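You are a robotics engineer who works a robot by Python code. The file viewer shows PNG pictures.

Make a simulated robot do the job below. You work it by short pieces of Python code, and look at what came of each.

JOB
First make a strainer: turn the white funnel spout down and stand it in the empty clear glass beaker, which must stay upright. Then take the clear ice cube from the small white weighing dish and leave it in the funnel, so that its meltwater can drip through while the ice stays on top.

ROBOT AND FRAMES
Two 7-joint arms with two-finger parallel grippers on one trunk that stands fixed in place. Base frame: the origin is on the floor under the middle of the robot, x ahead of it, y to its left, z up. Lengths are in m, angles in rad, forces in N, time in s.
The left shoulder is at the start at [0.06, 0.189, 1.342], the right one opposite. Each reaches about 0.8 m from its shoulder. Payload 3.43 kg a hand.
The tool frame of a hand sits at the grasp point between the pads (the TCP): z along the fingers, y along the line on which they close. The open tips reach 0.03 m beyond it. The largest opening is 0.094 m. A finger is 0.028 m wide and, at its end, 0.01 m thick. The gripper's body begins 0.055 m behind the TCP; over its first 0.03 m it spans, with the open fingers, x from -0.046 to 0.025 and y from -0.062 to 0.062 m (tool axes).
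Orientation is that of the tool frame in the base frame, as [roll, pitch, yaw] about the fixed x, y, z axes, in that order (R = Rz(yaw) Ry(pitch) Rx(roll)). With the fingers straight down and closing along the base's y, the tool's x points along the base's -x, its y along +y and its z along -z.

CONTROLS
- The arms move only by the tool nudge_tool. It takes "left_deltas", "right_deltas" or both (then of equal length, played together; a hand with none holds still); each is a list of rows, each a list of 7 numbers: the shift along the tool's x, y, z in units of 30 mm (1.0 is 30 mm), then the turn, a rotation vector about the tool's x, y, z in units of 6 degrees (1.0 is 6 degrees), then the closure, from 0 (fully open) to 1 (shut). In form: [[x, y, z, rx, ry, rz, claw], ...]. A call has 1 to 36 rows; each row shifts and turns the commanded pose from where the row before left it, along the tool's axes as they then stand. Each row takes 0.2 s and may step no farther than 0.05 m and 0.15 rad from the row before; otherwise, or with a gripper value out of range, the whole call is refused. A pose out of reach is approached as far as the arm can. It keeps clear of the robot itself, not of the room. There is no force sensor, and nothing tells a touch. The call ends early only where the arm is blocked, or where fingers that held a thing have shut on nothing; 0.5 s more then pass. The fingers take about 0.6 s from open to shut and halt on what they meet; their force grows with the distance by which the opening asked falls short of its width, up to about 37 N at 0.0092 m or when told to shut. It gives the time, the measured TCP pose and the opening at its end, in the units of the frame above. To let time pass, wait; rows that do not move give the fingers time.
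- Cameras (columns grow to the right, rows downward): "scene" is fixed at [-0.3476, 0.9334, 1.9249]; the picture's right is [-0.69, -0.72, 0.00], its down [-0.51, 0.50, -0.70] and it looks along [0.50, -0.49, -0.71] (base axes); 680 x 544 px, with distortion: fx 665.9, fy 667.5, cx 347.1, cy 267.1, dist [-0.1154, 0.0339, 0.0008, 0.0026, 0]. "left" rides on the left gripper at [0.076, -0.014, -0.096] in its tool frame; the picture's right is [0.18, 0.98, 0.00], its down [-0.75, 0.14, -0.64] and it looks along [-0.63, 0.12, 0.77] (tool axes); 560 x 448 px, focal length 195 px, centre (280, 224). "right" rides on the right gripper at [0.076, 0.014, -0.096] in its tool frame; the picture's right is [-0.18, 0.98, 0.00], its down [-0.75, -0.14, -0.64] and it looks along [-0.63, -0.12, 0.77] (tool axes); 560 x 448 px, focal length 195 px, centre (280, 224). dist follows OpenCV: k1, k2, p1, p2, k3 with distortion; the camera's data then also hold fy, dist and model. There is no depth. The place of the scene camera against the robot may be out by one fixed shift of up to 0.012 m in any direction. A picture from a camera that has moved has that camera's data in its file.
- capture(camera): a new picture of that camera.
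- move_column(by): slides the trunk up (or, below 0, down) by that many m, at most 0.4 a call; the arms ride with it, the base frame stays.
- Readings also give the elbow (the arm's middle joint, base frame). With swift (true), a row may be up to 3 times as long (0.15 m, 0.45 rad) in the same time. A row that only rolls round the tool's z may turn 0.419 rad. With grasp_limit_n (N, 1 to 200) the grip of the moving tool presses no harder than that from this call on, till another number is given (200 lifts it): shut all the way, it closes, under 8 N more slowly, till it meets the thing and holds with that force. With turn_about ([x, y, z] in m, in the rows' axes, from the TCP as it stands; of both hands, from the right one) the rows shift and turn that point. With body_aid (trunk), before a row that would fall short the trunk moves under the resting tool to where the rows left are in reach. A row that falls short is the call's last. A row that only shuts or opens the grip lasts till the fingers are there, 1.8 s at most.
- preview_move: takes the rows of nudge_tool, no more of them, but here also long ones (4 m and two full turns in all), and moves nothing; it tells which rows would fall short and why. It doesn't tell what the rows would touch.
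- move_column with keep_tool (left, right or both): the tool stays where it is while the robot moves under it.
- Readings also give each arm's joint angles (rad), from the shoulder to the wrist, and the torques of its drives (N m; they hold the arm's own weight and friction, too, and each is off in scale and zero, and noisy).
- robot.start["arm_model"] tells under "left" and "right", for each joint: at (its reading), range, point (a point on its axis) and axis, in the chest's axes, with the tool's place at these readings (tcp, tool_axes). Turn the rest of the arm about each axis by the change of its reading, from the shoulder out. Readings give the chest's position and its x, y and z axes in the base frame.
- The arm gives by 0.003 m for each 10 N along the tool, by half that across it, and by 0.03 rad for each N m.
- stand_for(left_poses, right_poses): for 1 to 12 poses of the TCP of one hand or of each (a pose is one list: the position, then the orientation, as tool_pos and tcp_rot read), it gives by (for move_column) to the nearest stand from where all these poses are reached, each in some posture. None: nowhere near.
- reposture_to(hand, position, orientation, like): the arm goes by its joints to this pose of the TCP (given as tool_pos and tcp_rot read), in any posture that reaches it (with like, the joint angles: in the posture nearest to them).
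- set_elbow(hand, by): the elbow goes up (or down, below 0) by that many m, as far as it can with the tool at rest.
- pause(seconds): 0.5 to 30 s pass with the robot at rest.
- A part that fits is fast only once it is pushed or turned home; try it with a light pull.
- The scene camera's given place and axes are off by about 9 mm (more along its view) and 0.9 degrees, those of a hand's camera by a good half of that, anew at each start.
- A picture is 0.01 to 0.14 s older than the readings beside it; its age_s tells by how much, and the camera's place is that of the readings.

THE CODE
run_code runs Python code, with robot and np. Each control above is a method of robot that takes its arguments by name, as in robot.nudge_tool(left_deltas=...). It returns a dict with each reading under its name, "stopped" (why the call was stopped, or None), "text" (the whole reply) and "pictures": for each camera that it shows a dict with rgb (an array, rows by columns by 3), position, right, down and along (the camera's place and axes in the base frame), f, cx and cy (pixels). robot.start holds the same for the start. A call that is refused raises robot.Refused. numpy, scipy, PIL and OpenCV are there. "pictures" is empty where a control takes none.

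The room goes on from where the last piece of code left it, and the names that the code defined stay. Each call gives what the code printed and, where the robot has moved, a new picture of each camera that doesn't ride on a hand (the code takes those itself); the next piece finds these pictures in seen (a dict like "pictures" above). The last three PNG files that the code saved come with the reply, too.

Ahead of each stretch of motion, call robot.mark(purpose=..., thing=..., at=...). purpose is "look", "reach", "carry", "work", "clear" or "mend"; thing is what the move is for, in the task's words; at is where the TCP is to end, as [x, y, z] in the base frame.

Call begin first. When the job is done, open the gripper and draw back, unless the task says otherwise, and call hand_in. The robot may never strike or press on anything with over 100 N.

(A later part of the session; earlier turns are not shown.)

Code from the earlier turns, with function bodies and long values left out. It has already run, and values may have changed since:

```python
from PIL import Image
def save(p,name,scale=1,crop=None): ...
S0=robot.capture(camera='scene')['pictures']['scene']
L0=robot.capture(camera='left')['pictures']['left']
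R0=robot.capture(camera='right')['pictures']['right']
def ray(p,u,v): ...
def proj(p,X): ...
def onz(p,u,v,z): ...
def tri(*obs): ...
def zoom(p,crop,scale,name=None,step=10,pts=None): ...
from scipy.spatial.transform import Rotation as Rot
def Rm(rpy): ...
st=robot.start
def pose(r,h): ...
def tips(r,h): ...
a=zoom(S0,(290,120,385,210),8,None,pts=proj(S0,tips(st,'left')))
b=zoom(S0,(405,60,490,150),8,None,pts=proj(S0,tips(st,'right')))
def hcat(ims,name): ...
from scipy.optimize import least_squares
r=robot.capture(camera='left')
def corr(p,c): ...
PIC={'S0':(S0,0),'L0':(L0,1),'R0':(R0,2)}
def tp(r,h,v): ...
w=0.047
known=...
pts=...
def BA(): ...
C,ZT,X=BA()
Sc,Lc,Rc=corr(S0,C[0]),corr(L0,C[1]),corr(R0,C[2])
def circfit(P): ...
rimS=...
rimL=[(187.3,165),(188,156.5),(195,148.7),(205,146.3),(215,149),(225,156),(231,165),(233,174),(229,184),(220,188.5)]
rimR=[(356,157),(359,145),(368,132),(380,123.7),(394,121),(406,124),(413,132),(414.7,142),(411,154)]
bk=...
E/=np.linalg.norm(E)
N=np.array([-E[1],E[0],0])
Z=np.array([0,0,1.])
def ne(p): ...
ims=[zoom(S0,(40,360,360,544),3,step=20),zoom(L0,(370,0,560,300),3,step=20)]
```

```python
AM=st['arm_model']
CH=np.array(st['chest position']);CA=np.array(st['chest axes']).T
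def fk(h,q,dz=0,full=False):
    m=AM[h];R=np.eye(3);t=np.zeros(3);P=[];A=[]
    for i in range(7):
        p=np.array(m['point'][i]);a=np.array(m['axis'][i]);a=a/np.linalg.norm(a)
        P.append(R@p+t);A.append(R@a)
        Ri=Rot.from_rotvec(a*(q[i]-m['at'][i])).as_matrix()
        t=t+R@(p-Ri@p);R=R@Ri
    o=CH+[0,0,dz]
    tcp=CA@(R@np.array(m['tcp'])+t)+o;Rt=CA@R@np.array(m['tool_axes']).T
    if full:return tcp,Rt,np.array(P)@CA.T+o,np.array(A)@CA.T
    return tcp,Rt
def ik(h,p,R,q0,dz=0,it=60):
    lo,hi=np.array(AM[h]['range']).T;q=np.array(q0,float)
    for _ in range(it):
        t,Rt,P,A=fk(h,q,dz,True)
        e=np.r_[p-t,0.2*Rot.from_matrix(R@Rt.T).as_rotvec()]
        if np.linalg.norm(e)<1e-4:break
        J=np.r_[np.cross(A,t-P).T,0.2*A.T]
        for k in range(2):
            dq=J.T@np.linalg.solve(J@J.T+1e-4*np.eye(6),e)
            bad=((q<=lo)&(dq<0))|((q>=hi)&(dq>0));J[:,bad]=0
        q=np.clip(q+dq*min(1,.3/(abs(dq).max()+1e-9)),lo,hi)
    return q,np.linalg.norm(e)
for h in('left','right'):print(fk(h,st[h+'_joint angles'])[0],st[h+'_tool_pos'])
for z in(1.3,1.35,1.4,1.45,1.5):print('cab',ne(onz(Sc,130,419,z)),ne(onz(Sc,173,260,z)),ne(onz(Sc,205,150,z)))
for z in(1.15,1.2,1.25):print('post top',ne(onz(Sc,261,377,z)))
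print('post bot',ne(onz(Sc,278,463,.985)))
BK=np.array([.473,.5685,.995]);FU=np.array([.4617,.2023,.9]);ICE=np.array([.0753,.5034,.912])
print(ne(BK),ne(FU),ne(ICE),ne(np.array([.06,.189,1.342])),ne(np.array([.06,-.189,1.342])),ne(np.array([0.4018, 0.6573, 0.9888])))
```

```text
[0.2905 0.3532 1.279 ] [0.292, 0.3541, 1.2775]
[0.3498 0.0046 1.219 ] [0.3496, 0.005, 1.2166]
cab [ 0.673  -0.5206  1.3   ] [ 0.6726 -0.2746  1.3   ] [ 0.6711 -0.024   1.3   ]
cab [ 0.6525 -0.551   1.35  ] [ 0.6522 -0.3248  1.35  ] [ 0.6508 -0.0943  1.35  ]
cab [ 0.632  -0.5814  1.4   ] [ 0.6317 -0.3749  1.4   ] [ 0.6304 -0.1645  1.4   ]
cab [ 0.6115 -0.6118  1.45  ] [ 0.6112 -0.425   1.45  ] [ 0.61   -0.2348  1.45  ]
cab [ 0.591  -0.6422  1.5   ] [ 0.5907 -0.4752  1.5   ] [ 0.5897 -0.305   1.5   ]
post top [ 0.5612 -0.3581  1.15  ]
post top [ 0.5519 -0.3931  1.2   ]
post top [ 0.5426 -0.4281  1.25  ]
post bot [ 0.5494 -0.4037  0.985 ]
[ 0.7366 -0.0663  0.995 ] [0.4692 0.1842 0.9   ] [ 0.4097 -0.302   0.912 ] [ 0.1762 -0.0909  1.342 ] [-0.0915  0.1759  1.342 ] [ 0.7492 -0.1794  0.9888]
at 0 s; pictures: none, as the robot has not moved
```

```python
from scipy.spatial.transform import Slerp
D=np.deg2rad
def Rz(a):return Rot.from_rotvec([0,0,a]).as_matrix()
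def Ry(a):return Rot.from_rotvec([0,a,0]).as_matrix()
def Rx(a):return Rot.from_rotvec([a,0,0]).as_matrix()
DOWN=np.diag([-1.,1,-1])
def tool(az,t,roll=0): return Rz(D(az))@Ry(-D(t))@DOWN@Rz(D(roll))
def rows_from(poses,claws):
    out=[]
    for (p0,R0_),(p1,R1),c in zip(poses[:-1],poses[1:],claws):
        out.append([*(R0_.T@(p1-p0)/.03),*(Rot.from_matrix(R0_.T@R1).as_rotvec()/D(6)),float(c)])
    return [[float(x) for x in r] for r in out]
def ease(n):
    s=np.linspace(0,1,n+1);return 0.35*s+0.65*(1-np.cos(np.pi*s))/2
def claw(w):return float(np.clip(1-w/.094,0,1))
def lin(a,b,n):
    sl=Slerp([0,1],Rot.from_matrix([a[1],b[1]]))
    return [(a[0]+(b[0]-a[0])*s,sl(min(s,1)).as_matrix()) for s in ease(n)]
def track(h,poses,q,dz=0,show=True):
    for p,R in poses:
        q,e=ik(h,p,R,q,dz);P=fk(h,q,dz,True)[2]
        if show:print(np.round(q,2),round(e,4),'tcp',ne(p).round(3),'wr',ne(P[5]).round(3),'el',ne(P[3]).round(3))
    return q
cur=st
AZ=44.2;T=66
Rg=tool(AZ,T);Pg=np.array([FU[0],FU[1],.994])-0.008*Rg[:,2]
Ppre=Pg-.08*Rg[:,2]
p0,R0m=pose(cur,'right');SH=np.array([.06,-.189,0])
path=[]
for s in ease(14):
    p=p0+(Ppre-p0)*s;az=np.rad2deg(np.arctan2(*(p-SH)[1::-1]))
    az0=np.rad2deg(np.arctan2(*(p0-SH)[1::-1]))
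    path.append((p,tool(az,T*s,az0*(1-s))))
print(path[0][1])
q=track('right',path+[(Pg,Rg)],cur['right_joint angles'])
rowsR=rows_from(path,np.linspace(0,claw(.06),14))
print(robot.preview_move(right_deltas=rowsR)['text'])
def frm(n,e,z):return n*N+e*E+z*Z
Ph=frm(.47,.10,1.08);azh=np.rad2deg(np.arctan2(*(Ph-SH)[1::-1]));print(azh)
for roll in(-154,154):
    Rh=tool(azh,90,roll);a=Rh@Rg.T@(-Z);print(roll,ne(a))
```

```text
[[-1. -0.  0.]
 [ 0.  1.  0.]
 [ 0.  0. -1.]]
[-0.59  0.4   0.04  2.07 -0.    0.63  0.59] 0.0 tcp [0.25  0.244 1.217] wr [0.25  0.244 1.422] el [0.066 0.207 1.619]
[-0.6   0.4   0.05  2.09  0.    0.57  0.57] 0.0 tcp [0.255 0.242 1.21 ] wr [0.247 0.241 1.415] el [0.068 0.206 1.618]
[-0.61  0.4   0.07  2.1   0.    0.47  0.54] 0.0 tcp [0.262 0.239 1.201] wr [0.243 0.236 1.405] el [0.071 0.205 1.615]
[-0.62  0.41  0.1   2.13  0.    0.34  0.5 ] 0.0 tcp [0.271 0.235 1.189] wr [0.237 0.23  1.391] el [0.077 0.203 1.611]
[-0.64  0.42  0.14  2.15 -0.    0.18  0.46] 0.0 tcp [0.281 0.231 1.175] wr [0.23  0.223 1.373] el [0.086 0.202 1.604]
[-0.66  0.45  0.18  2.16 -0.01 -0.01  0.42] 0.0 tcp [0.293 0.225 1.159] wr [0.222 0.216 1.351] el [0.099 0.2   1.594]
[-0.68  0.49  0.24  2.16 -0.   -0.21  0.35] 0.0 tcp [0.306 0.219 1.141] wr [0.215 0.21  1.325] el [0.115 0.198 1.578]
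[-0.7   0.56  0.29  2.14 -0.   -0.43  0.3 ] 0.0 tcp [0.32  0.214 1.123] wr [0.208 0.203 1.295] el [0.134 0.196 1.557]
[-0.71  0.63  0.35  2.11 -0.   -0.63  0.24] 0.0 tcp [0.333 0.208 1.105] wr [0.203 0.198 1.263] el [0.153 0.194 1.531]
[-0.73  0.72  0.4   2.05 -0.   -0.82  0.18] 0.0 tcp [0.346 0.202 1.088] wr [0.2   0.193 1.231] el [0.171 0.191 1.502]
[-0.74  0.81  0.44  1.98 -0.   -0.97  0.13] 0.0 tcp [0.358 0.197 1.071] wr [0.198 0.189 1.199] el [0.185 0.189 1.472]
[-0.75  0.89  0.46  1.9  -0.   -1.1   0.09] 0.0 tcp [0.369 0.192 1.057] wr [0.198 0.186 1.171] el [0.195 0.186 1.443]
[-0.76  0.97  0.48  1.83 -0.   -1.19  0.05] 0.0 tcp [0.377 0.188 1.045] wr [0.199 0.183 1.146] el [0.202 0.183 1.419]
[-0.77  1.03  0.49  1.77 -0.   -1.26  0.02] 0.0 tcp [0.384 0.185 1.036] wr [0.2   0.181 1.126] el [0.206 0.182 1.399]
[-0.77  1.07  0.49  1.73 -0.   -1.3  -0.  ] 0.0 tcp [0.389 0.183 1.03 ] wr [0.202 0.18  1.113] el [0.208 0.18  1.386]
[-0.77  1.27  0.35  1.43  0.   -1.07 -0.  ] 0.0001 tcp [0.462 0.184 0.997] wr [0.275 0.181 1.081] el [0.217 0.18  1.347]
every row is in reach
52.79846436808754
-154 [0.4567 0.3424 0.8211]
154 [ 0.3494 -0.4514  0.8211]
at 0 s; pictures: scene
```

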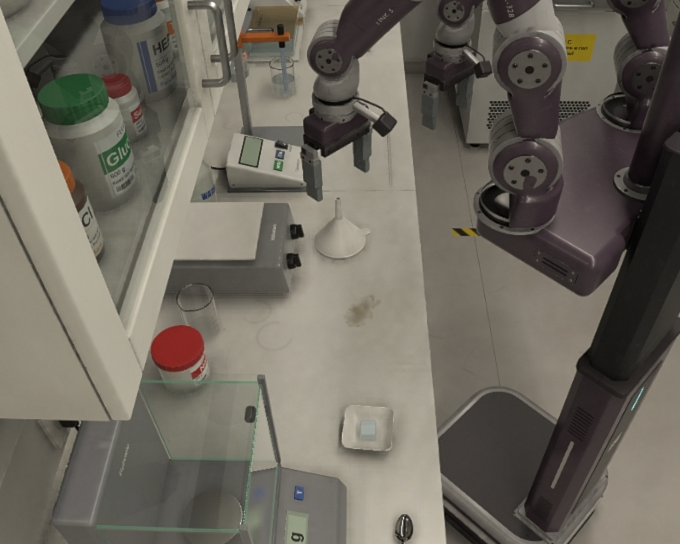

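```python
CMD={'left':pose(st,'left'),'right':pose(st,'right')}
def brief(r):
    print('t',r['t'],'stopped',r['stopped'],'chest',r['chest position'])
    for h in('left','right'):
        p,R=pose(r,h)
        print(h,p,ne(p),'w',r[h+'_width'],'q',r[h+'_joint angles'],'err',p-CMD[h][0],Rot.from_matrix(R@CMD[h][1].T).as_rotvec())
robot.mark(purpose='reach',thing='white funnel',at=Pg.tolist())
cur=robot.nudge_tool(right_deltas=rowsR);CMD['right']=path[-1];brief(cur)
R1=robot.capture(camera='right')['pictures']['right'];st1=cur
save(R1,'r.png',2)
```

```text
t 3.8 stopped None chest [0.0017, 0.0022, 1.343]
left [0.292  0.354  1.2775] [ 0.4569 -0.043   1.2775] w 0.0941 q [0.618, 0.119, -0.014, 2.271, 0.002, 0.766, -0.62] err [ 0.     -0.0001  0.    ] [-0.002  0.002  0.   ]
right [0.4046 0.1458 1.031 ] [0.3889 0.1837 1.031 ] w 0.06 q [-0.766, 1.038, 0.529, 1.717, -0.009, -1.295, 0.0] err [ 0.0005 -0.0005  0.0012] [-0.0003  0.0024  0.0044]
at 4 s; pictures: scene, r.png
```

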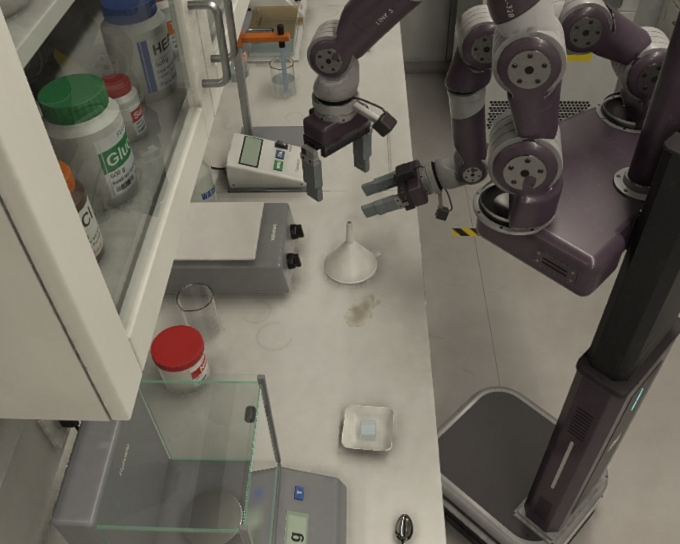

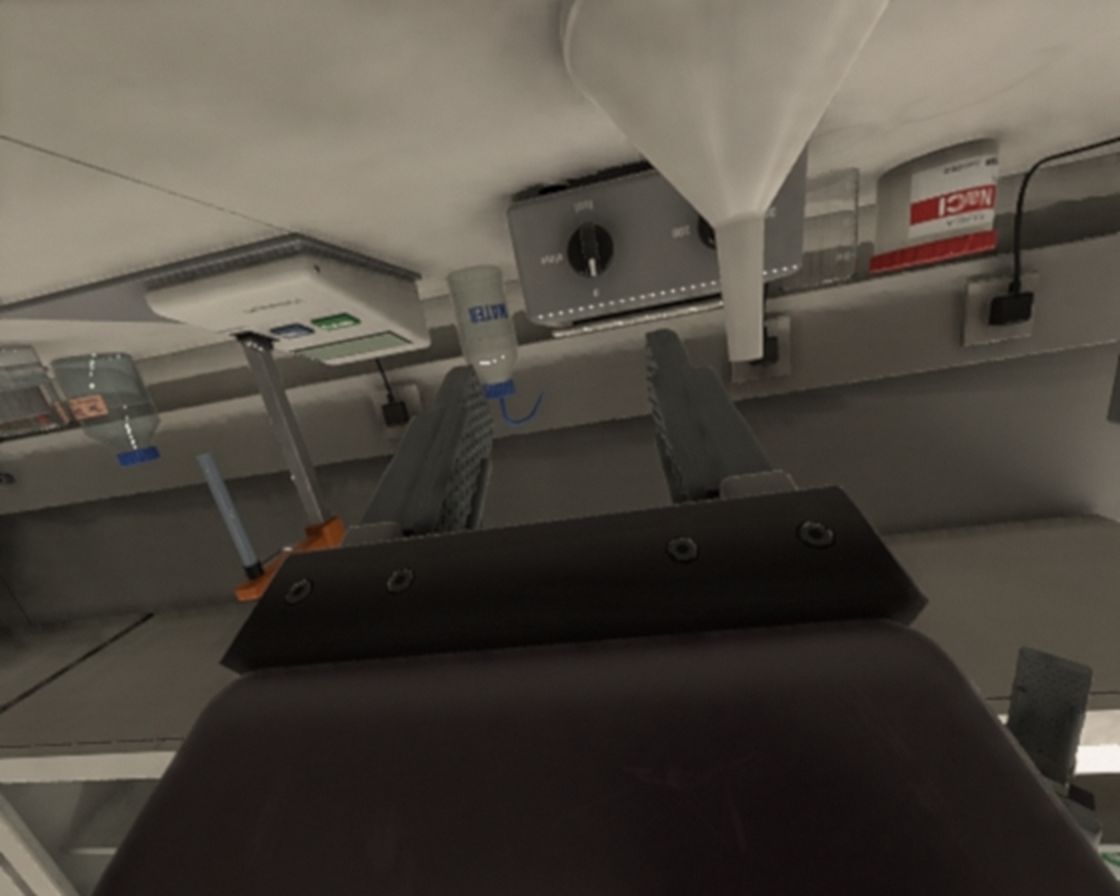

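```python
S1=robot.capture(camera='scene')['pictures']['scene']
L1=robot.capture(camera='left')['pictures']['left']
R1b=robot.capture(camera='right')['pictures']['right']
print(np.abs(R1b['rgb'].astype(float)-R1['rgb']).mean(),np.abs(S1['rgb'].astype(float)-seen['scene']['rgb']).mean())
hcat([zoom(S1,(310,205,395,295),8),zoom(L1,(180,110,270,195),8)],'a.png')
zoom(R1b,(240,0,460,200),6,'b.png')
hcat([zoom(R1b,(0,290,120,420),5),zoom(R1b,(440,240,560,420),5),zoom(S1,(350,165,410,230),6)],'c.png')
```

```text
4.072462266156463 0.8392445213379469
at 4 s; pictures: a.png, b.png, c.png
```

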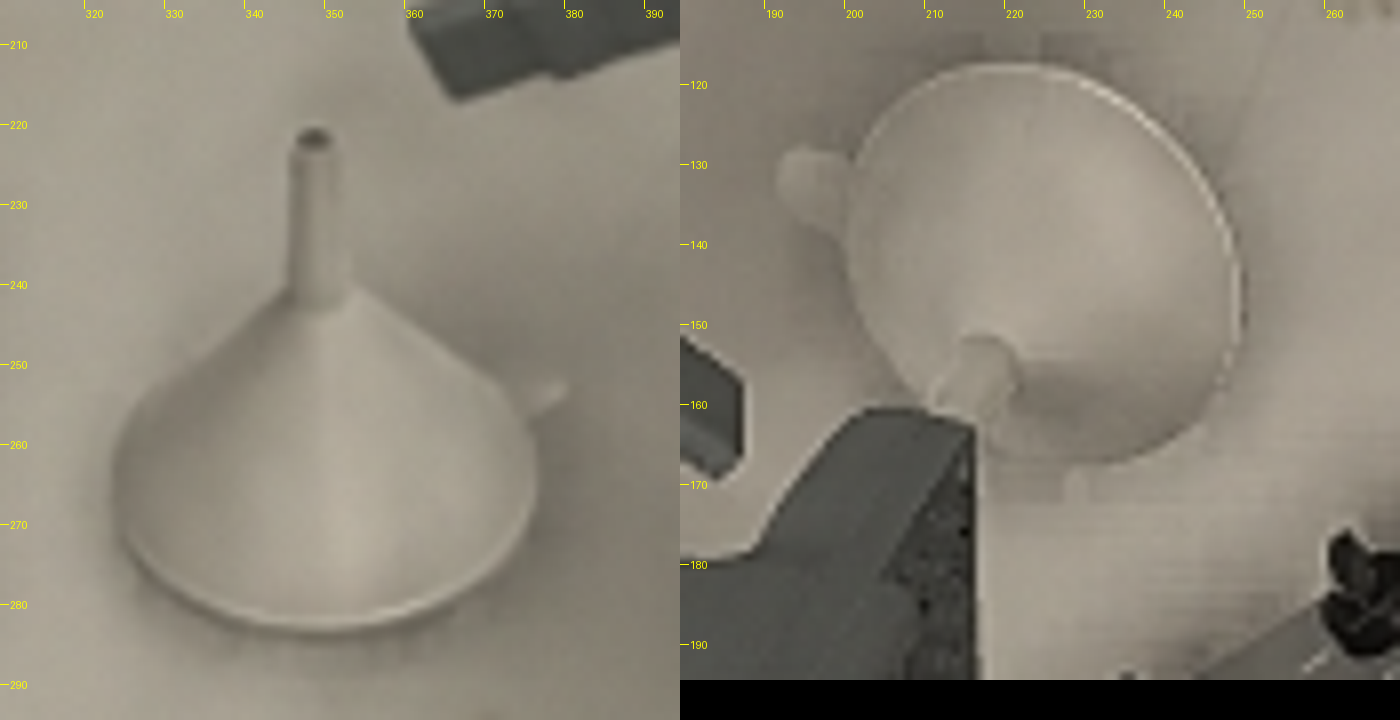

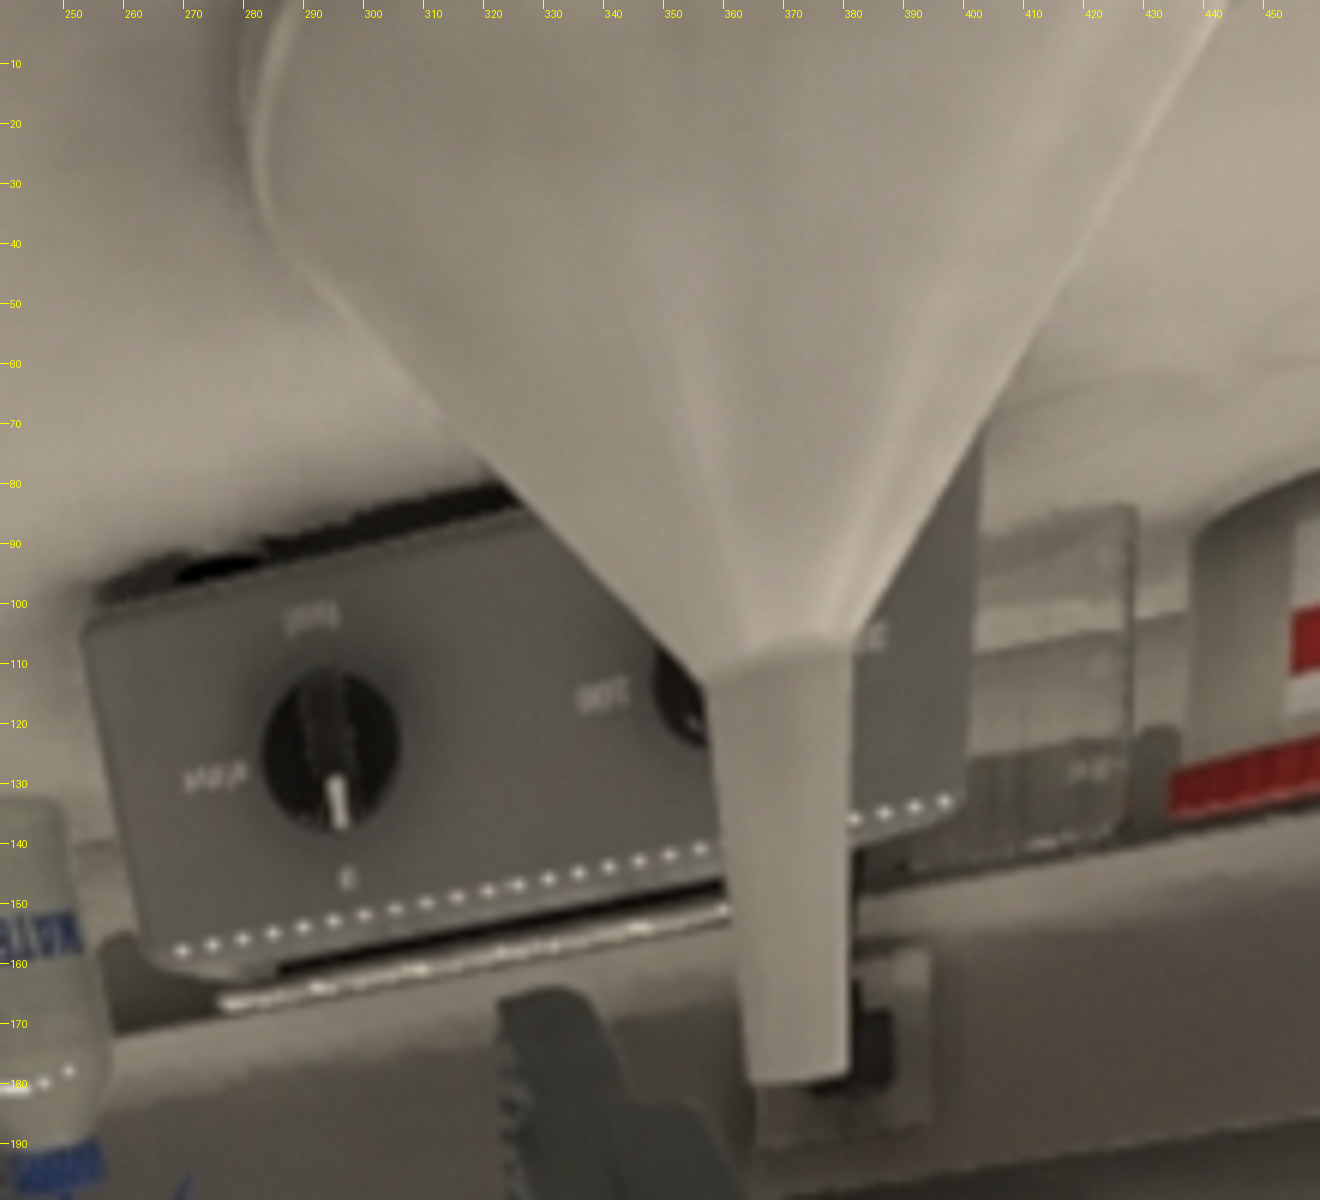

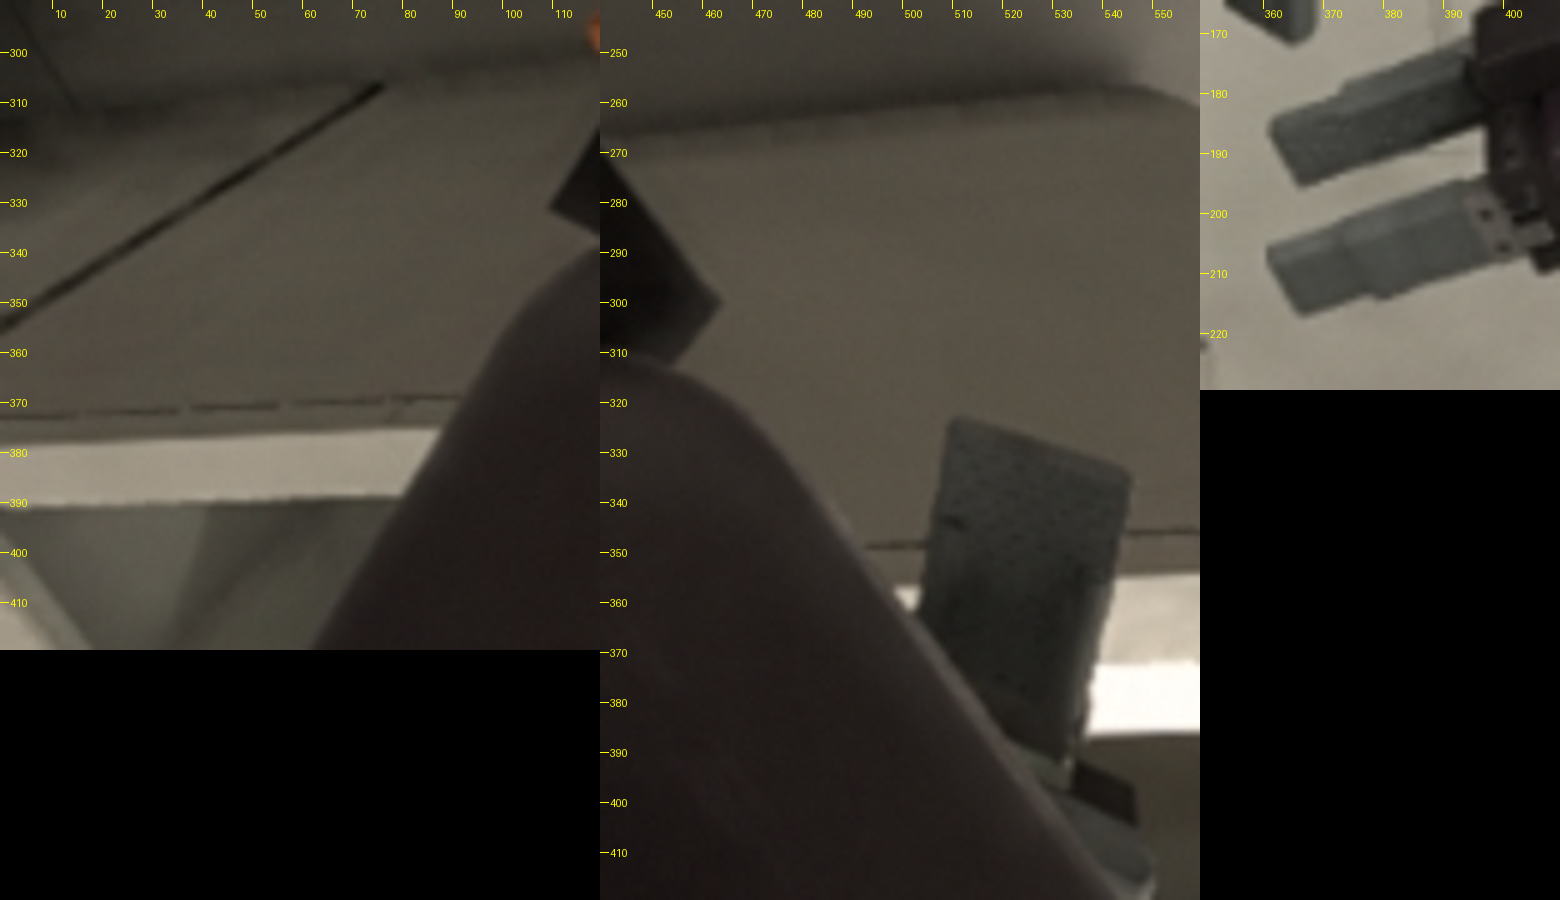

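```python
PIC.update(R1=(R1b,2),L1=(L1,1))
pts['spoutN']=[('S0',348.7,221.7),('R1',372.5,179)]
pts['juncN']=[('S0',349.4,240.6),('R1',369.3,109.5),('L1',217.7,155)]
pts['plate2'].append(('R1',275.5,168.3))
pts['body2'].append(('R1',264,159.5))
pts['body1'].append(('R1',400.5,133.5))
pts['tabN']=[('S0',379.7,252.5),('L1',191.7,130.5)]
known+=[('S0',tp(st1,'right',v),uv) for v,uv in [((.014,-.03,.03),(366.3,195.7)),((.014,.04,.03),(366.5,217.3)),((-.014,.03,.03),(360.4,205.6))]]
known+=[('R1',tp(st1,'left',v),uv) for v,uv in [((-.014,.047,.03),(509.5,322.5)),((.014,.047,.03),(546.5,334))]]
C,ZT,X=BA()
for k,v in X.items():print(k,v,ne(v))
Sc,Lc,Rc=corr(S0,C[0]),corr(L1,C[1]),corr(R1b,C[2])
for k,P,uv in known[-5:]:print(k,proj(corr(PIC[k][0],C[PIC[k][1]]),P)[0],uv)
rimS=[(323.5,265),(325,271),(331,278),(340,282),(350,283),(361,281),(370,276),(375.5,269),(376.7,263)]
rimL=[(200.3,139),(202,128),(209,120),(220,117.3),(230,119),(240,126),(247,135),(250,147),(246,160),(237,166.5)]
for c,pp in((Sc,rimS),(Lc,rimL)): print(circfit(np.array([onz(c,u,v,ZT+.003) for u,v in pp])))
def nz_line(c,u,v):
    o,d=ray(c,u,v);return np.array([o@N,o[2]]),np.array([d@N,d[2]])
o1,d1=nz_line(Sc,173,260)
for uv in((40,376.8),(550,354.5)):
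    o2,d2=nz_line(Rc,*uv);s=np.linalg.solve(np.c_[d1,-d2],o2-o1);print('cab edge',o1+s[0]*d1)
for z in(.99,.995,1.0):
    c,r_=circfit(np.array([onz(Sc,u,v,z) for u,v in bk]));print(z,c,r_,proj(Rc,[np.r_[c,z]-r_*N,np.r_[c,z]-r_*(E*.88+N*.47)]))
```

```text
[[ 0.0006 -0.0008  0.0033  0.0012 -0.0142  0.0189]
 [-0.0024  0.0025  0.0029 -0.0044 -0.0026 -0.0023]
 [-0.0008  0.0026  0.0023 -0.0019 -0.0057  0.0102]] table 0.8970589546173288 rms 0.7867397800197785 5.061913312735555
plate1 [0.4707 0.4251 0.9981] [0.6334 0.0333 0.9981]
plate2 [0.5949 0.3006 0.998 ] [0.6329 0.2092 0.998 ]
body1 [0.4281 0.3975 0.9848] [0.5838 0.0227 0.9848]
body2 [0.5691 0.2578 0.9829] [0.5844 0.2211 0.9829]
bot1 [0.4206 0.3894 0.9126] [0.5728 0.0231 0.9126]
T_speck [0.4465 0.54   0.8971] [ 0.6977 -0.0649  0.8971]
T_ring1 [0.3614 0.4786 0.8971] [ 0.5941 -0.0818  0.8971]
T_ring2 [0.4375 0.4637 0.8971] [ 0.6373 -0.0174  0.8971]
T_seam [ 0.4653 -0.0522  0.897 ] [0.2915 0.3664 0.897 ]
spout [0.463  0.202  1.0242] [0.4699 0.1853 1.0242]
tab [0.4427 0.1281 0.8989] [0.4032 0.2232 0.8989]
spoutN [0.3929 0.2385 1.024 ] [0.4463 0.1099 1.024 ]
juncN [0.3923 0.2381 0.9708] [0.4455 0.1098 0.9708]
tabN [0.3796 0.16   0.8918] [0.3813 0.1559 0.8918]
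S0 [366.17   195.9111] (366.3, 195.7)
S0 [366.0609 217.3176] (366.5, 217.3)
S0 [360.5062 204.8016] (360.4, 205.6)
R1 [509.3271 326.2442] (509.5, 322.5)
R1 [545.7341 338.0495] (546.5, 334)
(array([0.3959, 0.2359]), np.float64(0.05762880600253618))
(array([0.3944, 0.238 ]), np.float64(0.05784403533448403))
cab edge [0.6171 1.4361]
cab edge [0.6133 1.4452]
0.99 [0.4799 0.5671] 0.035083464199587897 [[414.1508 137.4568]
 [425.2863 135.564 ]]
0.995 [0.4754 0.5691] 0.03489547336417566 [[417.0838 139.5919]
 [428.0826 137.6319]]
1.0 [0.471 0.571] 0.03470748252875561 [[420.0288 141.7357]
 [430.8909 139.7086]]
at 4 s; pictures: none, as the robot has not moved
```

```python
FU=np.array([.3928,.2382,.899])
AZ=np.rad2deg(np.arctan2(*(FU-SH)[1::-1]));Rg=tool(AZ,T);Pg=np.array([FU[0],FU[1],.993])-0.008*Rg[:,2]
def bez(P,s):
    P=[np.array(p,float) for p in P]
    while len(P)>1:P=[a+(b-a)*s for a,b in zip(P[:-1],P[1:])]
    return P[0]
def curve(ctrl,Ra,Rb,n,rend=1.0,rstart=0.):
    sl=Slerp([0,1],Rot.from_matrix([Ra,Rb]))
    return [(bez(ctrl,s),sl(float(np.clip((s-rstart)/(rend-rstart),0,1))).as_matrix()) for s in ease(n)]
pa,Ra=CMD['right']
path=curve([pa,Pg-.075*Rg[:,2],Pg-.05*Rg[:,2],Pg],Ra,Rg,10,.7)
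for p,R in path: print(ne(p),R.T@(np.array([FU[0],FU[1],1.024])-p))
robot.mark(purpose='reach',thing='white funnel',at=Pg.tolist())
cur=robot.nudge_tool(right_deltas=rows_from(path,[claw(.06)]*7+[claw(.05),claw(.045),claw(.04)]));CMD['right']=path[-1];brief(cur)
R2=robot.capture(camera='right')['pictures']['right']
def funnel_pts(J,a,n=36):
    # J: junction centre, a: axis spout->mouth
    u=np.cross(a,[.3,.5,.1]);u/=np.linalg.norm(u);v=np.cross(a,u);th=np.linspace(0,2*np.pi,n,endpoint=False)
    c=np.outer(np.cos(th),u)+np.outer(np.sin(th),v)
    return np.r_[J+a*.071+c*.0577,J+c[::3]*.0088,J-a*.053+c[::3]*.006]
def vis(c,P):
    P=np.atleast_2d(P);return proj(c,P[(P-c['position'])@c['along']>.01])
zoom(R2,(0,0,560,448),2,'r.png',step=40,pts=vis(corr(R2,C[2]),funnel_pts(np.r_[FU[:2],.971],-Z)))
```

```text
[0.3888 0.183  1.0298] [-0.0175  0.0737  0.0536]
[0.3864 0.1737 1.0293] [-0.0193  0.0639  0.0563]
[0.3837 0.1608 1.0282] [-0.0217  0.05    0.0591]
[0.3826 0.1469 1.0264] [-0.0241  0.0348  0.0599]
[0.3844 0.1345 1.0235] [-0.026   0.0209  0.0572]
[0.39   0.1252 1.0195] [-0.0273  0.0104  0.0503]
[0.3991 0.119  1.0146] [-0.028   0.0038  0.0397]
[0.4104 0.1154 1.0091] [-0.0282  0.0009  0.0268]
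[0.422  0.1132 1.0038] [-0.0283  0.0002  0.0139]
[0.432  0.1118 0.9993] [-0.0283  0.      0.0028]
[0.4387 0.111  0.9963] [-0.0283 -0.     -0.0046]
t 6.3 stopped None chest [0.0022, 0.0024, 1.3415]
left [0.2919 0.354  1.2775] [ 0.4568 -0.0431  1.2775] w 0.0941 q [0.616, 0.119, -0.014, 2.272, 0.002, 0.766, -0.618] err [-0.0001 -0.0001  0.    ] [0.    0.002 0.   ]
right [0.3888 0.2326 0.9973] [0.4392 0.1112 0.9973] w 0.0405 q [-0.913, 1.21, 0.44, 1.473, 0.009, -1.134, -0.002] err [0.0005 0.0002 0.001 ] [ 0.0005 -0.0027 -0.0036]
at 6 s; pictures: scene, r.png
```

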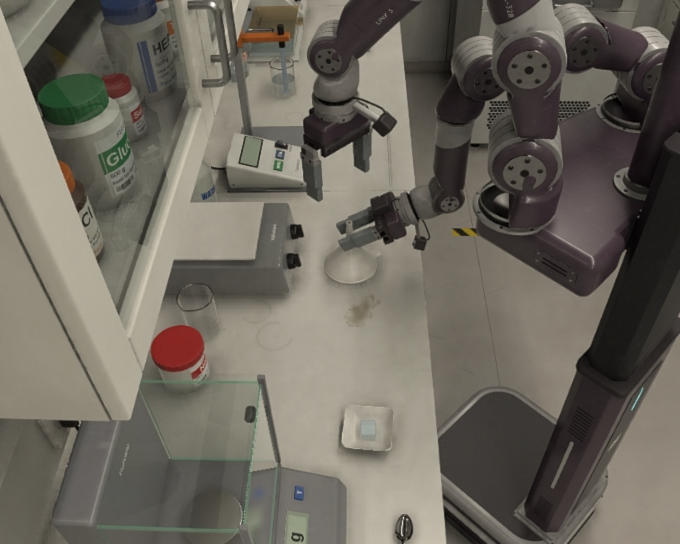

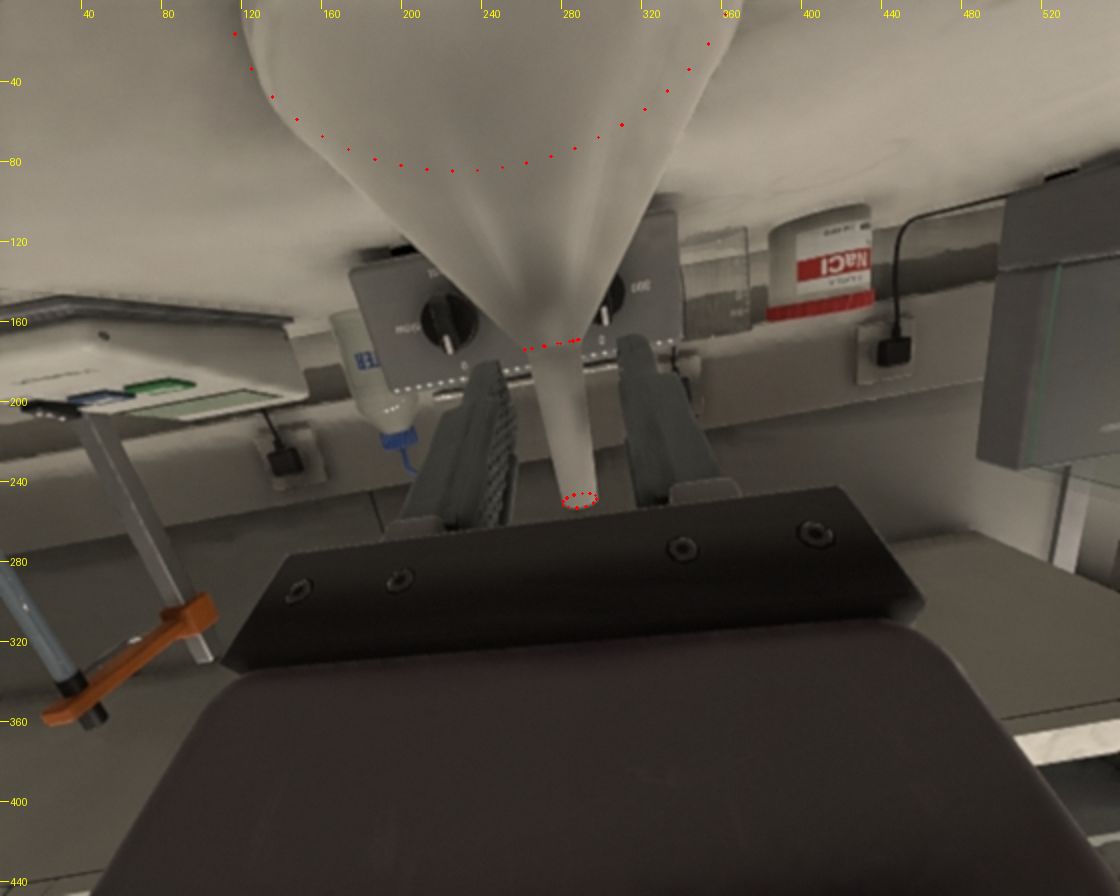

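```python
cur=robot.nudge_tool(right_deltas=[[0,0,0,0,0,0,1.0]],grasp_limit_n=22);brief(cur)
R3=robot.capture(camera='right')['pictures']['right']
zoom(R3,(0,0,560,448),2,'r.png',step=40,pts=vis(corr(R3,C[2]),funnel_pts(np.r_[FU[:2],.971],-Z)))
pg,Rg=CMD['right']
J_R=Rg.T@(np.r_[FU[:2],.971]-pg-[0,0,.0007]);a_R=Rg.T@(-Z)
tb=X['tab']-X['spout'];tb[2]=0;tb/=np.linalg.norm(tb);tab_R=Rg.T@tb;print(J_R,a_R,tab_R)
AL=np.arctan((.0565-.0085)/.071);print(np.rad2deg(AL))
def pinch(J,a,r,depth=.024):
    # r: radial unit direction of the pinch
    s=a*np.cos(AL)+r*np.sin(AL);nrm=r*np.cos(AL)-a*np.sin(AL)
    rim=J+a*.072+r*.0562
    R=np.stack([np.cross(nrm,-s),nrm,-s],1)
    return rim+s*(.03-depth),R
for (nn,ee,zz,tt,roll) in[(.46,.10,1.075,90,-154),(.46,.10,1.075,86,-160)]:
    Ph=frm(nn,ee,zz);azh=np.rad2deg(np.arctan2(*(Ph-SH)[1::-1]));Rh=tool(azh,tt,roll)
    a=Rh@a_R;J=Ph+Rh@J_R
    r_=Z-a*(a@Z);r_/=np.linalg.norm(r_)
    print('a',ne(a),'r',ne(r_),'tab',ne(Rh@tab_R),'angle to tab',np.rad2deg(np.arccos(r_@(Rh@tab_R))))
    PL,RL=pinch(J,a,r_);print(ne(PL),[ne(v) for v in RL.T])
    track('right',lin((pg,Rg),(Ph,Rh),4),cur['right_joint angles'])
    qL=track('left',lin(CMD['left'],(PL,RL),3),cur['left_joint angles'])
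BK=np.array([.4754,.5691,.995])
for azd in(-20,0,15):
    d=np.array([np.cos(D(azd)),np.sin(D(azd)),0]);print(azd)
    track('left',[pinch(BK+Z*h,Z,-d) for h in(.075,.02,-.036)],qL)
```

```text
t 7.5 stopped None chest [0.0021, 0.0023, 1.3415]
left [0.2918 0.3539 1.2775] [ 0.4567 -0.0431  1.2775] w 0.0941 q [0.618, 0.119, -0.014, 2.272, 0.002, 0.766, -0.618] err [-0.0002 -0.0002  0.    ] [0.    0.002 0.   ]
right [0.3886 0.2326 0.9978] [0.4391 0.1111 0.9978] w 0.0197 q [-0.913, 1.208, 0.436, 1.471, 0.009, -1.124, -0.002] err [0.0003 0.0002 0.0015] [-0.0032  0.0006 -0.0037]
[ 0.0207 -0.      0.0172] [ 0.9135 -0.      0.4067] [ 0.3755 -0.3845 -0.8433]
34.06090881680785
a [0.4575 0.3413 0.8211] r [-0.6582 -0.4909  0.5708] tab [-0.8601 -0.0643  0.506 ] angle to tab 27.562307938497895
[0.4743 0.1037 1.1908] [array([-0.5979,  0.8016,  0.    ]), array([-0.8015, -0.5978,  0.013 ]), array([-0.0104, -0.0078, -0.9999])]
[-0.91  1.22  0.43  1.46 -0.   -1.13  0.  ] 0.0 tcp [0.439 0.111 0.996] wr [0.253 0.134 1.08 ] el [0.211 0.139 1.349]
[-0.97  1.21  0.44  1.46  0.16 -1.17 -0.53] 0.0 tcp [0.443 0.109 1.011] wr [0.251 0.114 1.084] el [0.208 0.121 1.353]
[-1.01  1.24  0.43  1.44  0.27 -1.34 -1.39] 0.0 tcp [0.449 0.105 1.036] wr [0.249 0.097 1.077] el [0.206 0.107 1.346]
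[-0.98  1.27  0.42  1.43  0.15 -1.5  -2.21] 0.0 tcp [0.456 0.102 1.061] wr [0.251 0.11  1.07 ] el [0.209 0.119 1.339]
[-0.92  1.25  0.41  1.44  0.   -1.53 -2.69] 0.0 tcp [0.46  0.1   1.075] wr [0.257 0.128 1.075] el [0.212 0.134 1.344]
[ 0.62  0.13 -0.01  2.27  0.    0.76 -0.62] 0.0 tcp [ 0.457 -0.043  1.278] wr [ 0.457 -0.043  1.482] el [ 0.248 -0.079  1.655]
[ 0.48  0.21  0.02  2.23 -0.    0.69 -0.  ] 0.0 tcp [ 0.462 -0.002  1.253] wr [ 0.462 -0.001  1.458] el [ 0.273 -0.061  1.646]
[ 0.3   0.36  0.05  2.13 -0.01  0.61  0.94] 0.0001 tcp [0.469 0.063 1.215] wr [0.471 0.064 1.42 ] el [ 0.31  -0.02   1.624]
[ 0.21  0.47  0.06  2.04 -0.    0.59  1.51] 0.0 tcp [0.474 0.104 1.191] wr [0.476 0.105 1.396] el [0.329 0.009 1.604]
a [0.5039 0.246  0.828 ] r [-0.744  -0.3633  0.5607] tab [-0.8317 -0.1206  0.542 ] angle to tab 14.865871999834463
[0.4738 0.1018 1.1904] [array([-0.4388,  0.8986,  0.    ]), array([-0.8986, -0.4388,  0.0008]), array([-0.0007, -0.0004, -1.    ])]
[-0.91  1.22  0.43  1.46 -0.   -1.13  0.  ] 0.0 tcp [0.439 0.111 0.996] wr [0.253 0.134 1.08 ] el [0.211 0.139 1.349]
[-0.96  1.2   0.43  1.47  0.14 -1.16 -0.54] 0.0 tcp [0.443 0.109 1.011] wr [0.252 0.116 1.086] el [0.209 0.123 1.355]
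[-1.    1.22  0.43  1.46  0.24 -1.3  -1.44] 0.0 tcp [0.449 0.105 1.036] wr [0.25  0.101 1.084] el [0.207 0.111 1.353]
[-0.97  1.23  0.42  1.46  0.13 -1.43 -2.3 ] 0.0 tcp [0.456 0.102 1.061] wr [0.252 0.113 1.082] el [0.209 0.121 1.351]
[-0.92  1.2   0.41  1.48  0.   -1.46 -2.79] 0.0 tcp [0.46  0.1   1.075] wr [0.257 0.128 1.089] el [0.211 0.134 1.358]
[ 0.62  0.13 -0.01  2.27  0.    0.76 -0.62] 0.0 tcp [ 0.457 -0.043  1.278] wr [ 0.457 -0.043  1.482] el [ 0.248 -0.079  1.655]
[0.49 0.2  0.02 2.24 0.   0.68 0.04] 0.0001 tcp [ 0.462 -0.003  1.253] wr [ 0.462 -0.003  1.458] el [ 0.273 -0.061  1.646]
[ 0.31  0.35  0.05  2.14 -0.    0.59  1.06] 0.0 tcp [0.469 0.061 1.215] wr [0.469 0.061 1.42 ] el [ 0.309 -0.022  1.624]
[0.21 0.46 0.06 2.05 0.   0.56 1.69] 0.0 tcp [0.474 0.102 1.19 ] wr [0.474 0.102 1.395] el [0.328 0.007 1.605]
-20
[ 1.05  0.97  0.1   1.27  0.8   0.87 -0.38] 0.0 tcp [ 0.714 -0.119  1.147] wr [ 0.665 -0.223  1.317] el [ 0.454 -0.166  1.479]
[ 1.05  1.08  0.13  1.21  0.86  0.82 -0.46] 0.0001 tcp [ 0.714 -0.119  1.092] wr [ 0.665 -0.223  1.262] el [ 0.467 -0.169  1.441]
[ 1.05  1.22  0.14  1.11  0.9   0.78 -0.53] 0.0001 tcp [ 0.714 -0.119  1.036] wr [ 0.665 -0.223  1.206] el [ 0.477 -0.172  1.397]
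0
[ 1.01  0.7   0.37  1.42  1.06  0.57 -0.33] 0.0 tcp [ 0.697 -0.107  1.147] wr [ 0.616 -0.189  1.317] el [ 0.428 -0.147  1.511]
[ 1.01  0.8   0.44  1.33  1.19  0.53 -0.48] 0.0 tcp [ 0.697 -0.107  1.092] wr [ 0.616 -0.189  1.262] el [ 0.446 -0.151  1.472]
[ 1.01  0.93  0.49  1.22  1.3   0.51 -0.6 ] 0.0001 tcp [ 0.697 -0.107  1.036] wr [ 0.615 -0.189  1.206] el [ 0.459 -0.154  1.427]
15
[ 0.94  0.43  0.77  1.3   1.18  0.39 -0.17] 0.0 tcp [ 0.687 -0.095  1.147] wr [ 0.588 -0.152  1.317] el [ 0.401 -0.124  1.513]
[ 0.94  0.52  0.91  1.15  1.35  0.37 -0.34] 0.0 tcp [ 0.687 -0.095  1.092] wr [ 0.588 -0.152  1.262] el [ 0.414 -0.126  1.471]
[ 0.94  0.64  1.01  0.96  1.47  0.36 -0.48] 0.0001 tcp [ 0.687 -0.095  1.036] wr [ 0.588 -0.152  1.206] el [ 0.424 -0.128  1.423]
at 8 s; pictures: scene, r.png
```

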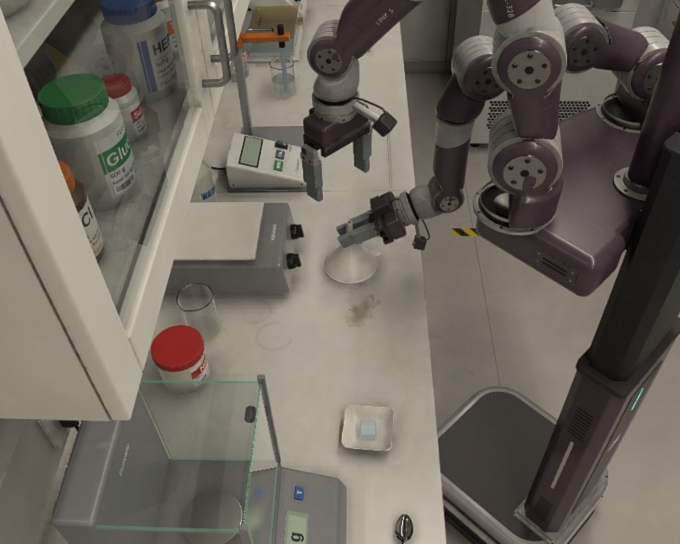

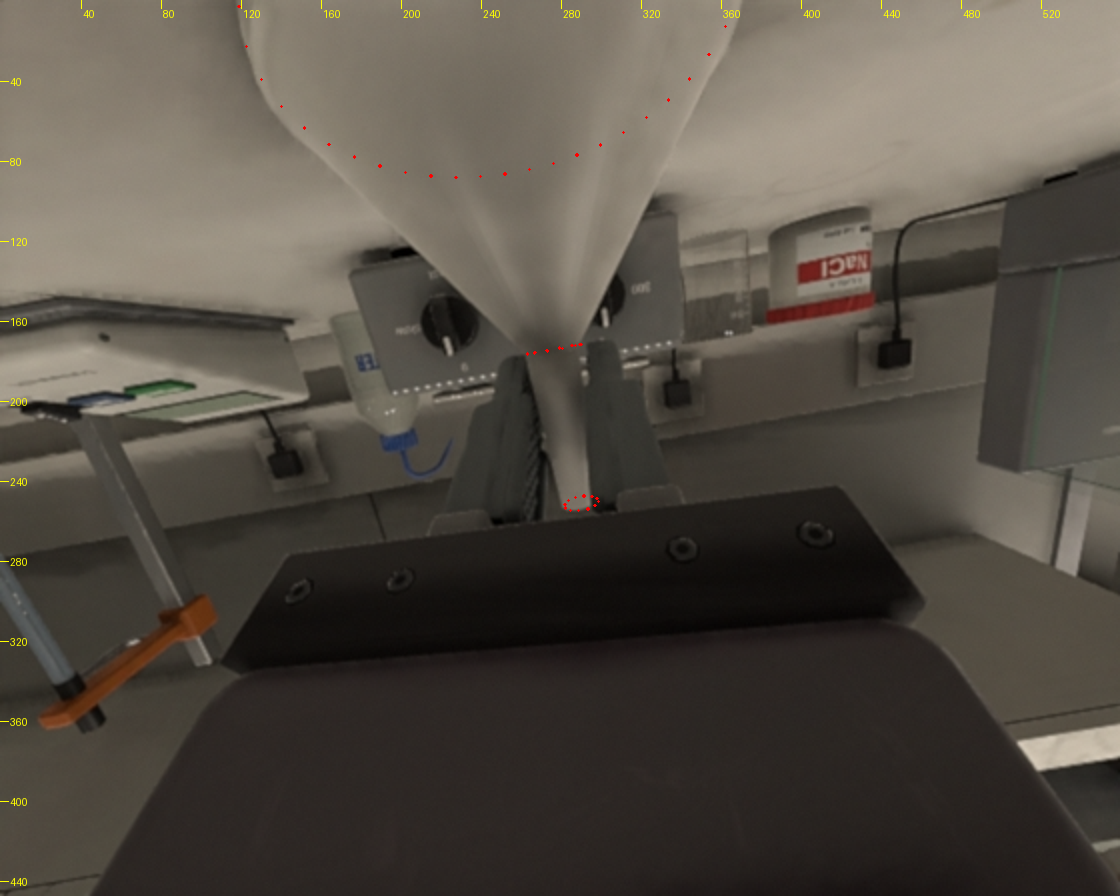

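```python
R3b=robot.capture(camera='right')['pictures']['right'];L3=robot.capture(camera='left')['pictures']['left']
hcat([zoom(R3,(225,140,335,270),5),zoom(R3b,(225,140,335,270),5),zoom(L3,(170,105,260,200),6)],'a.png')
tb=onz(corr(L1,C[1]),194,132,.901)-np.array([.3944,.238,0]);tb[2]=0;tb/=np.linalg.norm(tb);tab_R=Rg.T@tb;print(ne(tb))
Ph=frm(.445,.105,1.075);azh=np.rad2deg(np.arctan2(*(Ph-SH)[1::-1]))
n=24;ROLL=-150
def ss(x):x=np.clip(x,0,1);return x*x*(3-2*x)
def trap(x,a=.2):
    x=np.clip(x,0,1);v=1/(1-a)
    return np.where(x<a,v*x*x/(2*a),np.where(x>1-a,1-v*(1-x)**2/(2*a),v*(x-a/2)))
pathR=[]
for u in np.linspace(0,1,n+1):
    s1=ss(u/.5);s2=float(trap((u-.08)/.92,.15))
    pathR.append((pg+(Ph-pg)*s1,tool(AZ+(azh-AZ)*s1,T+(90-T)*s2,ROLL*s2)))
for p,R in pathR[::2]:
    F=funnel_pts(p+R@J_R,R@a_R);i=np.argmax(F@N);print(F[:,2].min().round(3),ne(F[i]))
Rh=pathR[-1][1];a=Rh@a_R;J=Ph+Rh@J_R
for sg in(1,-1):
    r_=Rot.from_rotvec(a*D(46)*sg).apply(Rh@tab_R);print(sg,ne(r_))
    if r_@E<0:rr=r_
r_R=Rh.T@rr
PL,RL=pinch(J,a,rr);print(ne(PL),[ne(v) for v in RL.T])
PLpre=PL-.06*RL[:,2]
pathL=[CMD['left']]*6+lin(CMD['left'],(PLpre,RL),n-6)
track('left',pathL[6::6]+[(PL,RL)],cur['left_joint angles'])
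rowsR=rows_from(pathR,[1]*n);rowsL=rows_from(pathL,[0]*6+list(np.linspace(0,claw(.04),n-6)))
print(max(np.linalg.norm(r[3:6]) for r in rowsR)*D(6),max(np.linalg.norm(r[3:6]) for r in rowsL)*D(6))
print(robot.preview_move(right_deltas=rowsR,left_deltas=rowsL)['text'])
```

```text
[-0.8444  0.5358  0.    ]
0.899 [0.5036 0.1061 0.8993]
0.905 [0.504  0.1057 0.9051]
0.915 [0.5077 0.1129 0.9214]
0.926 [0.517  0.1322 0.9497]
0.942 [0.5276 0.1492 0.9863]
0.962 [0.5373 0.1525 1.0165]
0.981 [0.5446 0.158  1.0458]
1.0 [0.5493 0.155  1.0595]
1.025 [0.5519 0.1515 1.0807]
1.053 [0.5523 0.1483 1.0901]
1.052 [0.5511 0.1412 1.1074]
1.048 [0.5486 0.1332 1.1207]
1.047 [0.5475 0.1301 1.1249]
1 [-0.783   0.6027  0.1539]
-1 [-0.3877 -0.7114  0.5862]
[0.476  0.1014 1.1888] [array([-0.797 ,  0.5782,  0.1745]), array([-0.5806, -0.8131,  0.0425]), array([-0.1665,  0.0674, -0.9837])]
[ 0.62  0.13 -0.01  2.27  0.    0.76 -0.62] 0.0 tcp [ 0.457 -0.043  1.278] wr [ 0.457 -0.043  1.482] el [ 0.248 -0.079  1.655]
[ 0.5   0.22 -0.01  2.18  0.01  0.81 -0.12] 0.0 tcp [ 0.465 -0.004  1.269] wr [ 0.476 -0.003  1.474] el [ 0.274 -0.062  1.647]
[ 0.37  0.37 -0.03  2.02  0.1   0.89  0.57] 0.0 tcp [0.478 0.058 1.256] wr [0.505 0.053 1.459] el [ 0.309 -0.033  1.628]
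[ 0.32  0.46 -0.04  1.92  0.17  0.92  0.98] 0.0 tcp [0.486 0.097 1.248] wr [0.52  0.083 1.449] el [ 0.327 -0.014  1.615]
[0.3  0.54 0.04 1.97 0.21 0.73 0.95] 0.0 tcp [0.476 0.101 1.189] wr [0.51  0.088 1.39 ] el [0.35  0.002 1.594]
0.14167319294210404 0.1078283514272395
every row is in reach
at 8 s; pictures: scene, a.png
```

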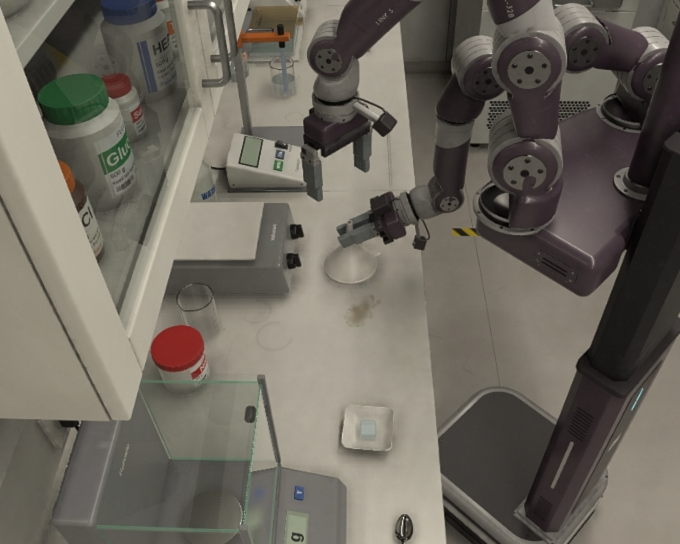

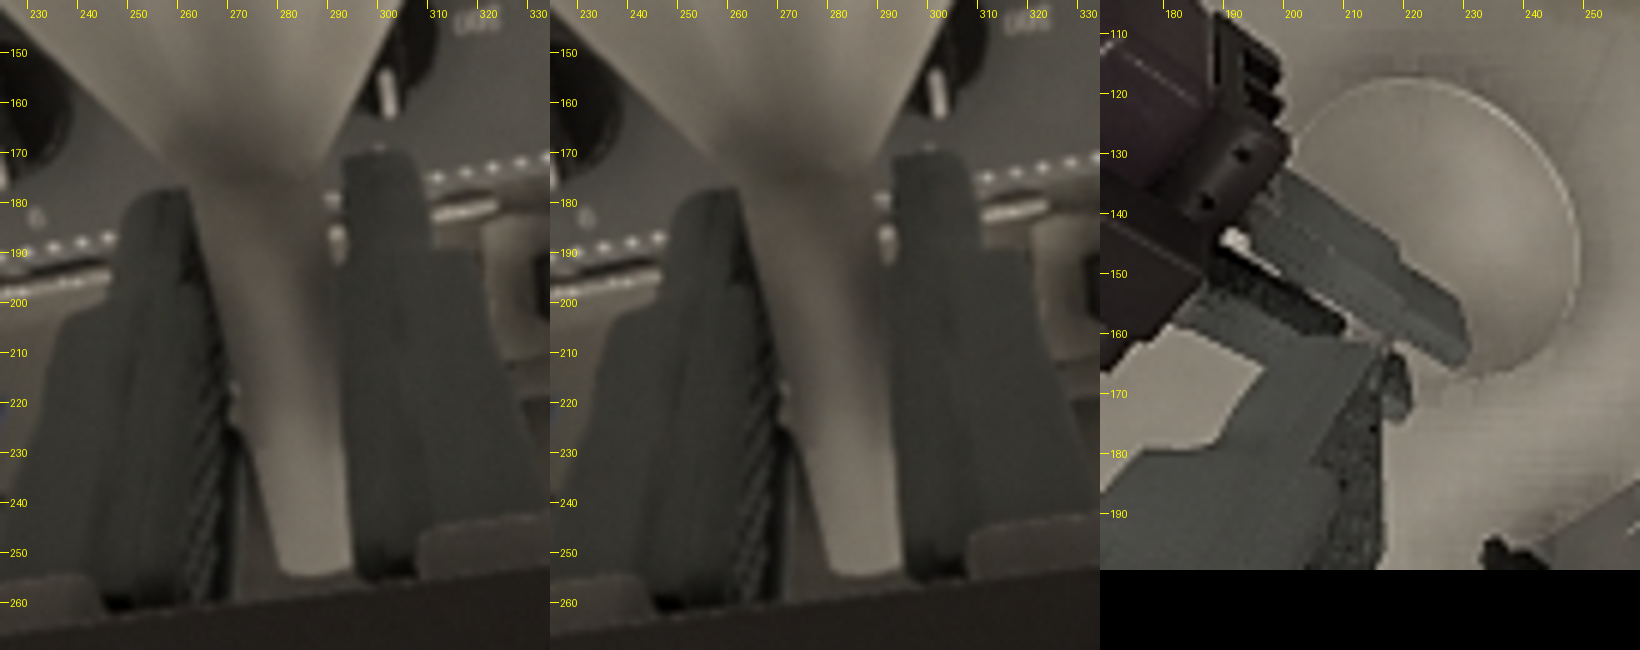

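```python
Ph=frm(.425,.107,1.075);azh=np.rad2deg(np.arctan2(*(Ph-SH)[1::-1]))
robot.mark(purpose='carry',thing='white funnel',at=Ph.tolist())
path=[(pg+Z*h,Rg) for h in(0,.002,.006,.013,.023,.032)]
cur=robot.nudge_tool(right_deltas=rows_from(path,[1]*5));CMD['right']=path[-1];brief(cur)
R4=robot.capture(camera='right')['pictures']['right']
p,R=pose(cur,'right')
zoom(R4,(0,0,560,448),2,'r.png',step=40,pts=vis(corr(R4,C[2]),funnel_pts(p+R@J_R,R@a_R)))
```

```text
t 8.9 stopped None chest [0.0021, 0.0023, 1.3415]
left [0.2918 0.3539 1.2775] [ 0.4567 -0.0431  1.2775] w 0.0941 q [0.618, 0.119, -0.014, 2.272, 0.002, 0.766, -0.618] err [-0.0002 -0.0002  0.    ] [-0.002  0.002  0.   ]
right [0.388  0.2319 1.0299] [0.4381 0.1111 1.0299] w 0.0197 q [-0.909, 1.096, 0.449, 1.562, 0.005, -1.114, -0.002] err [-0.0003 -0.0005  0.0016] [-0.0053  0.0028 -0.0057]
at 9 s; pictures: scene, r.png
```

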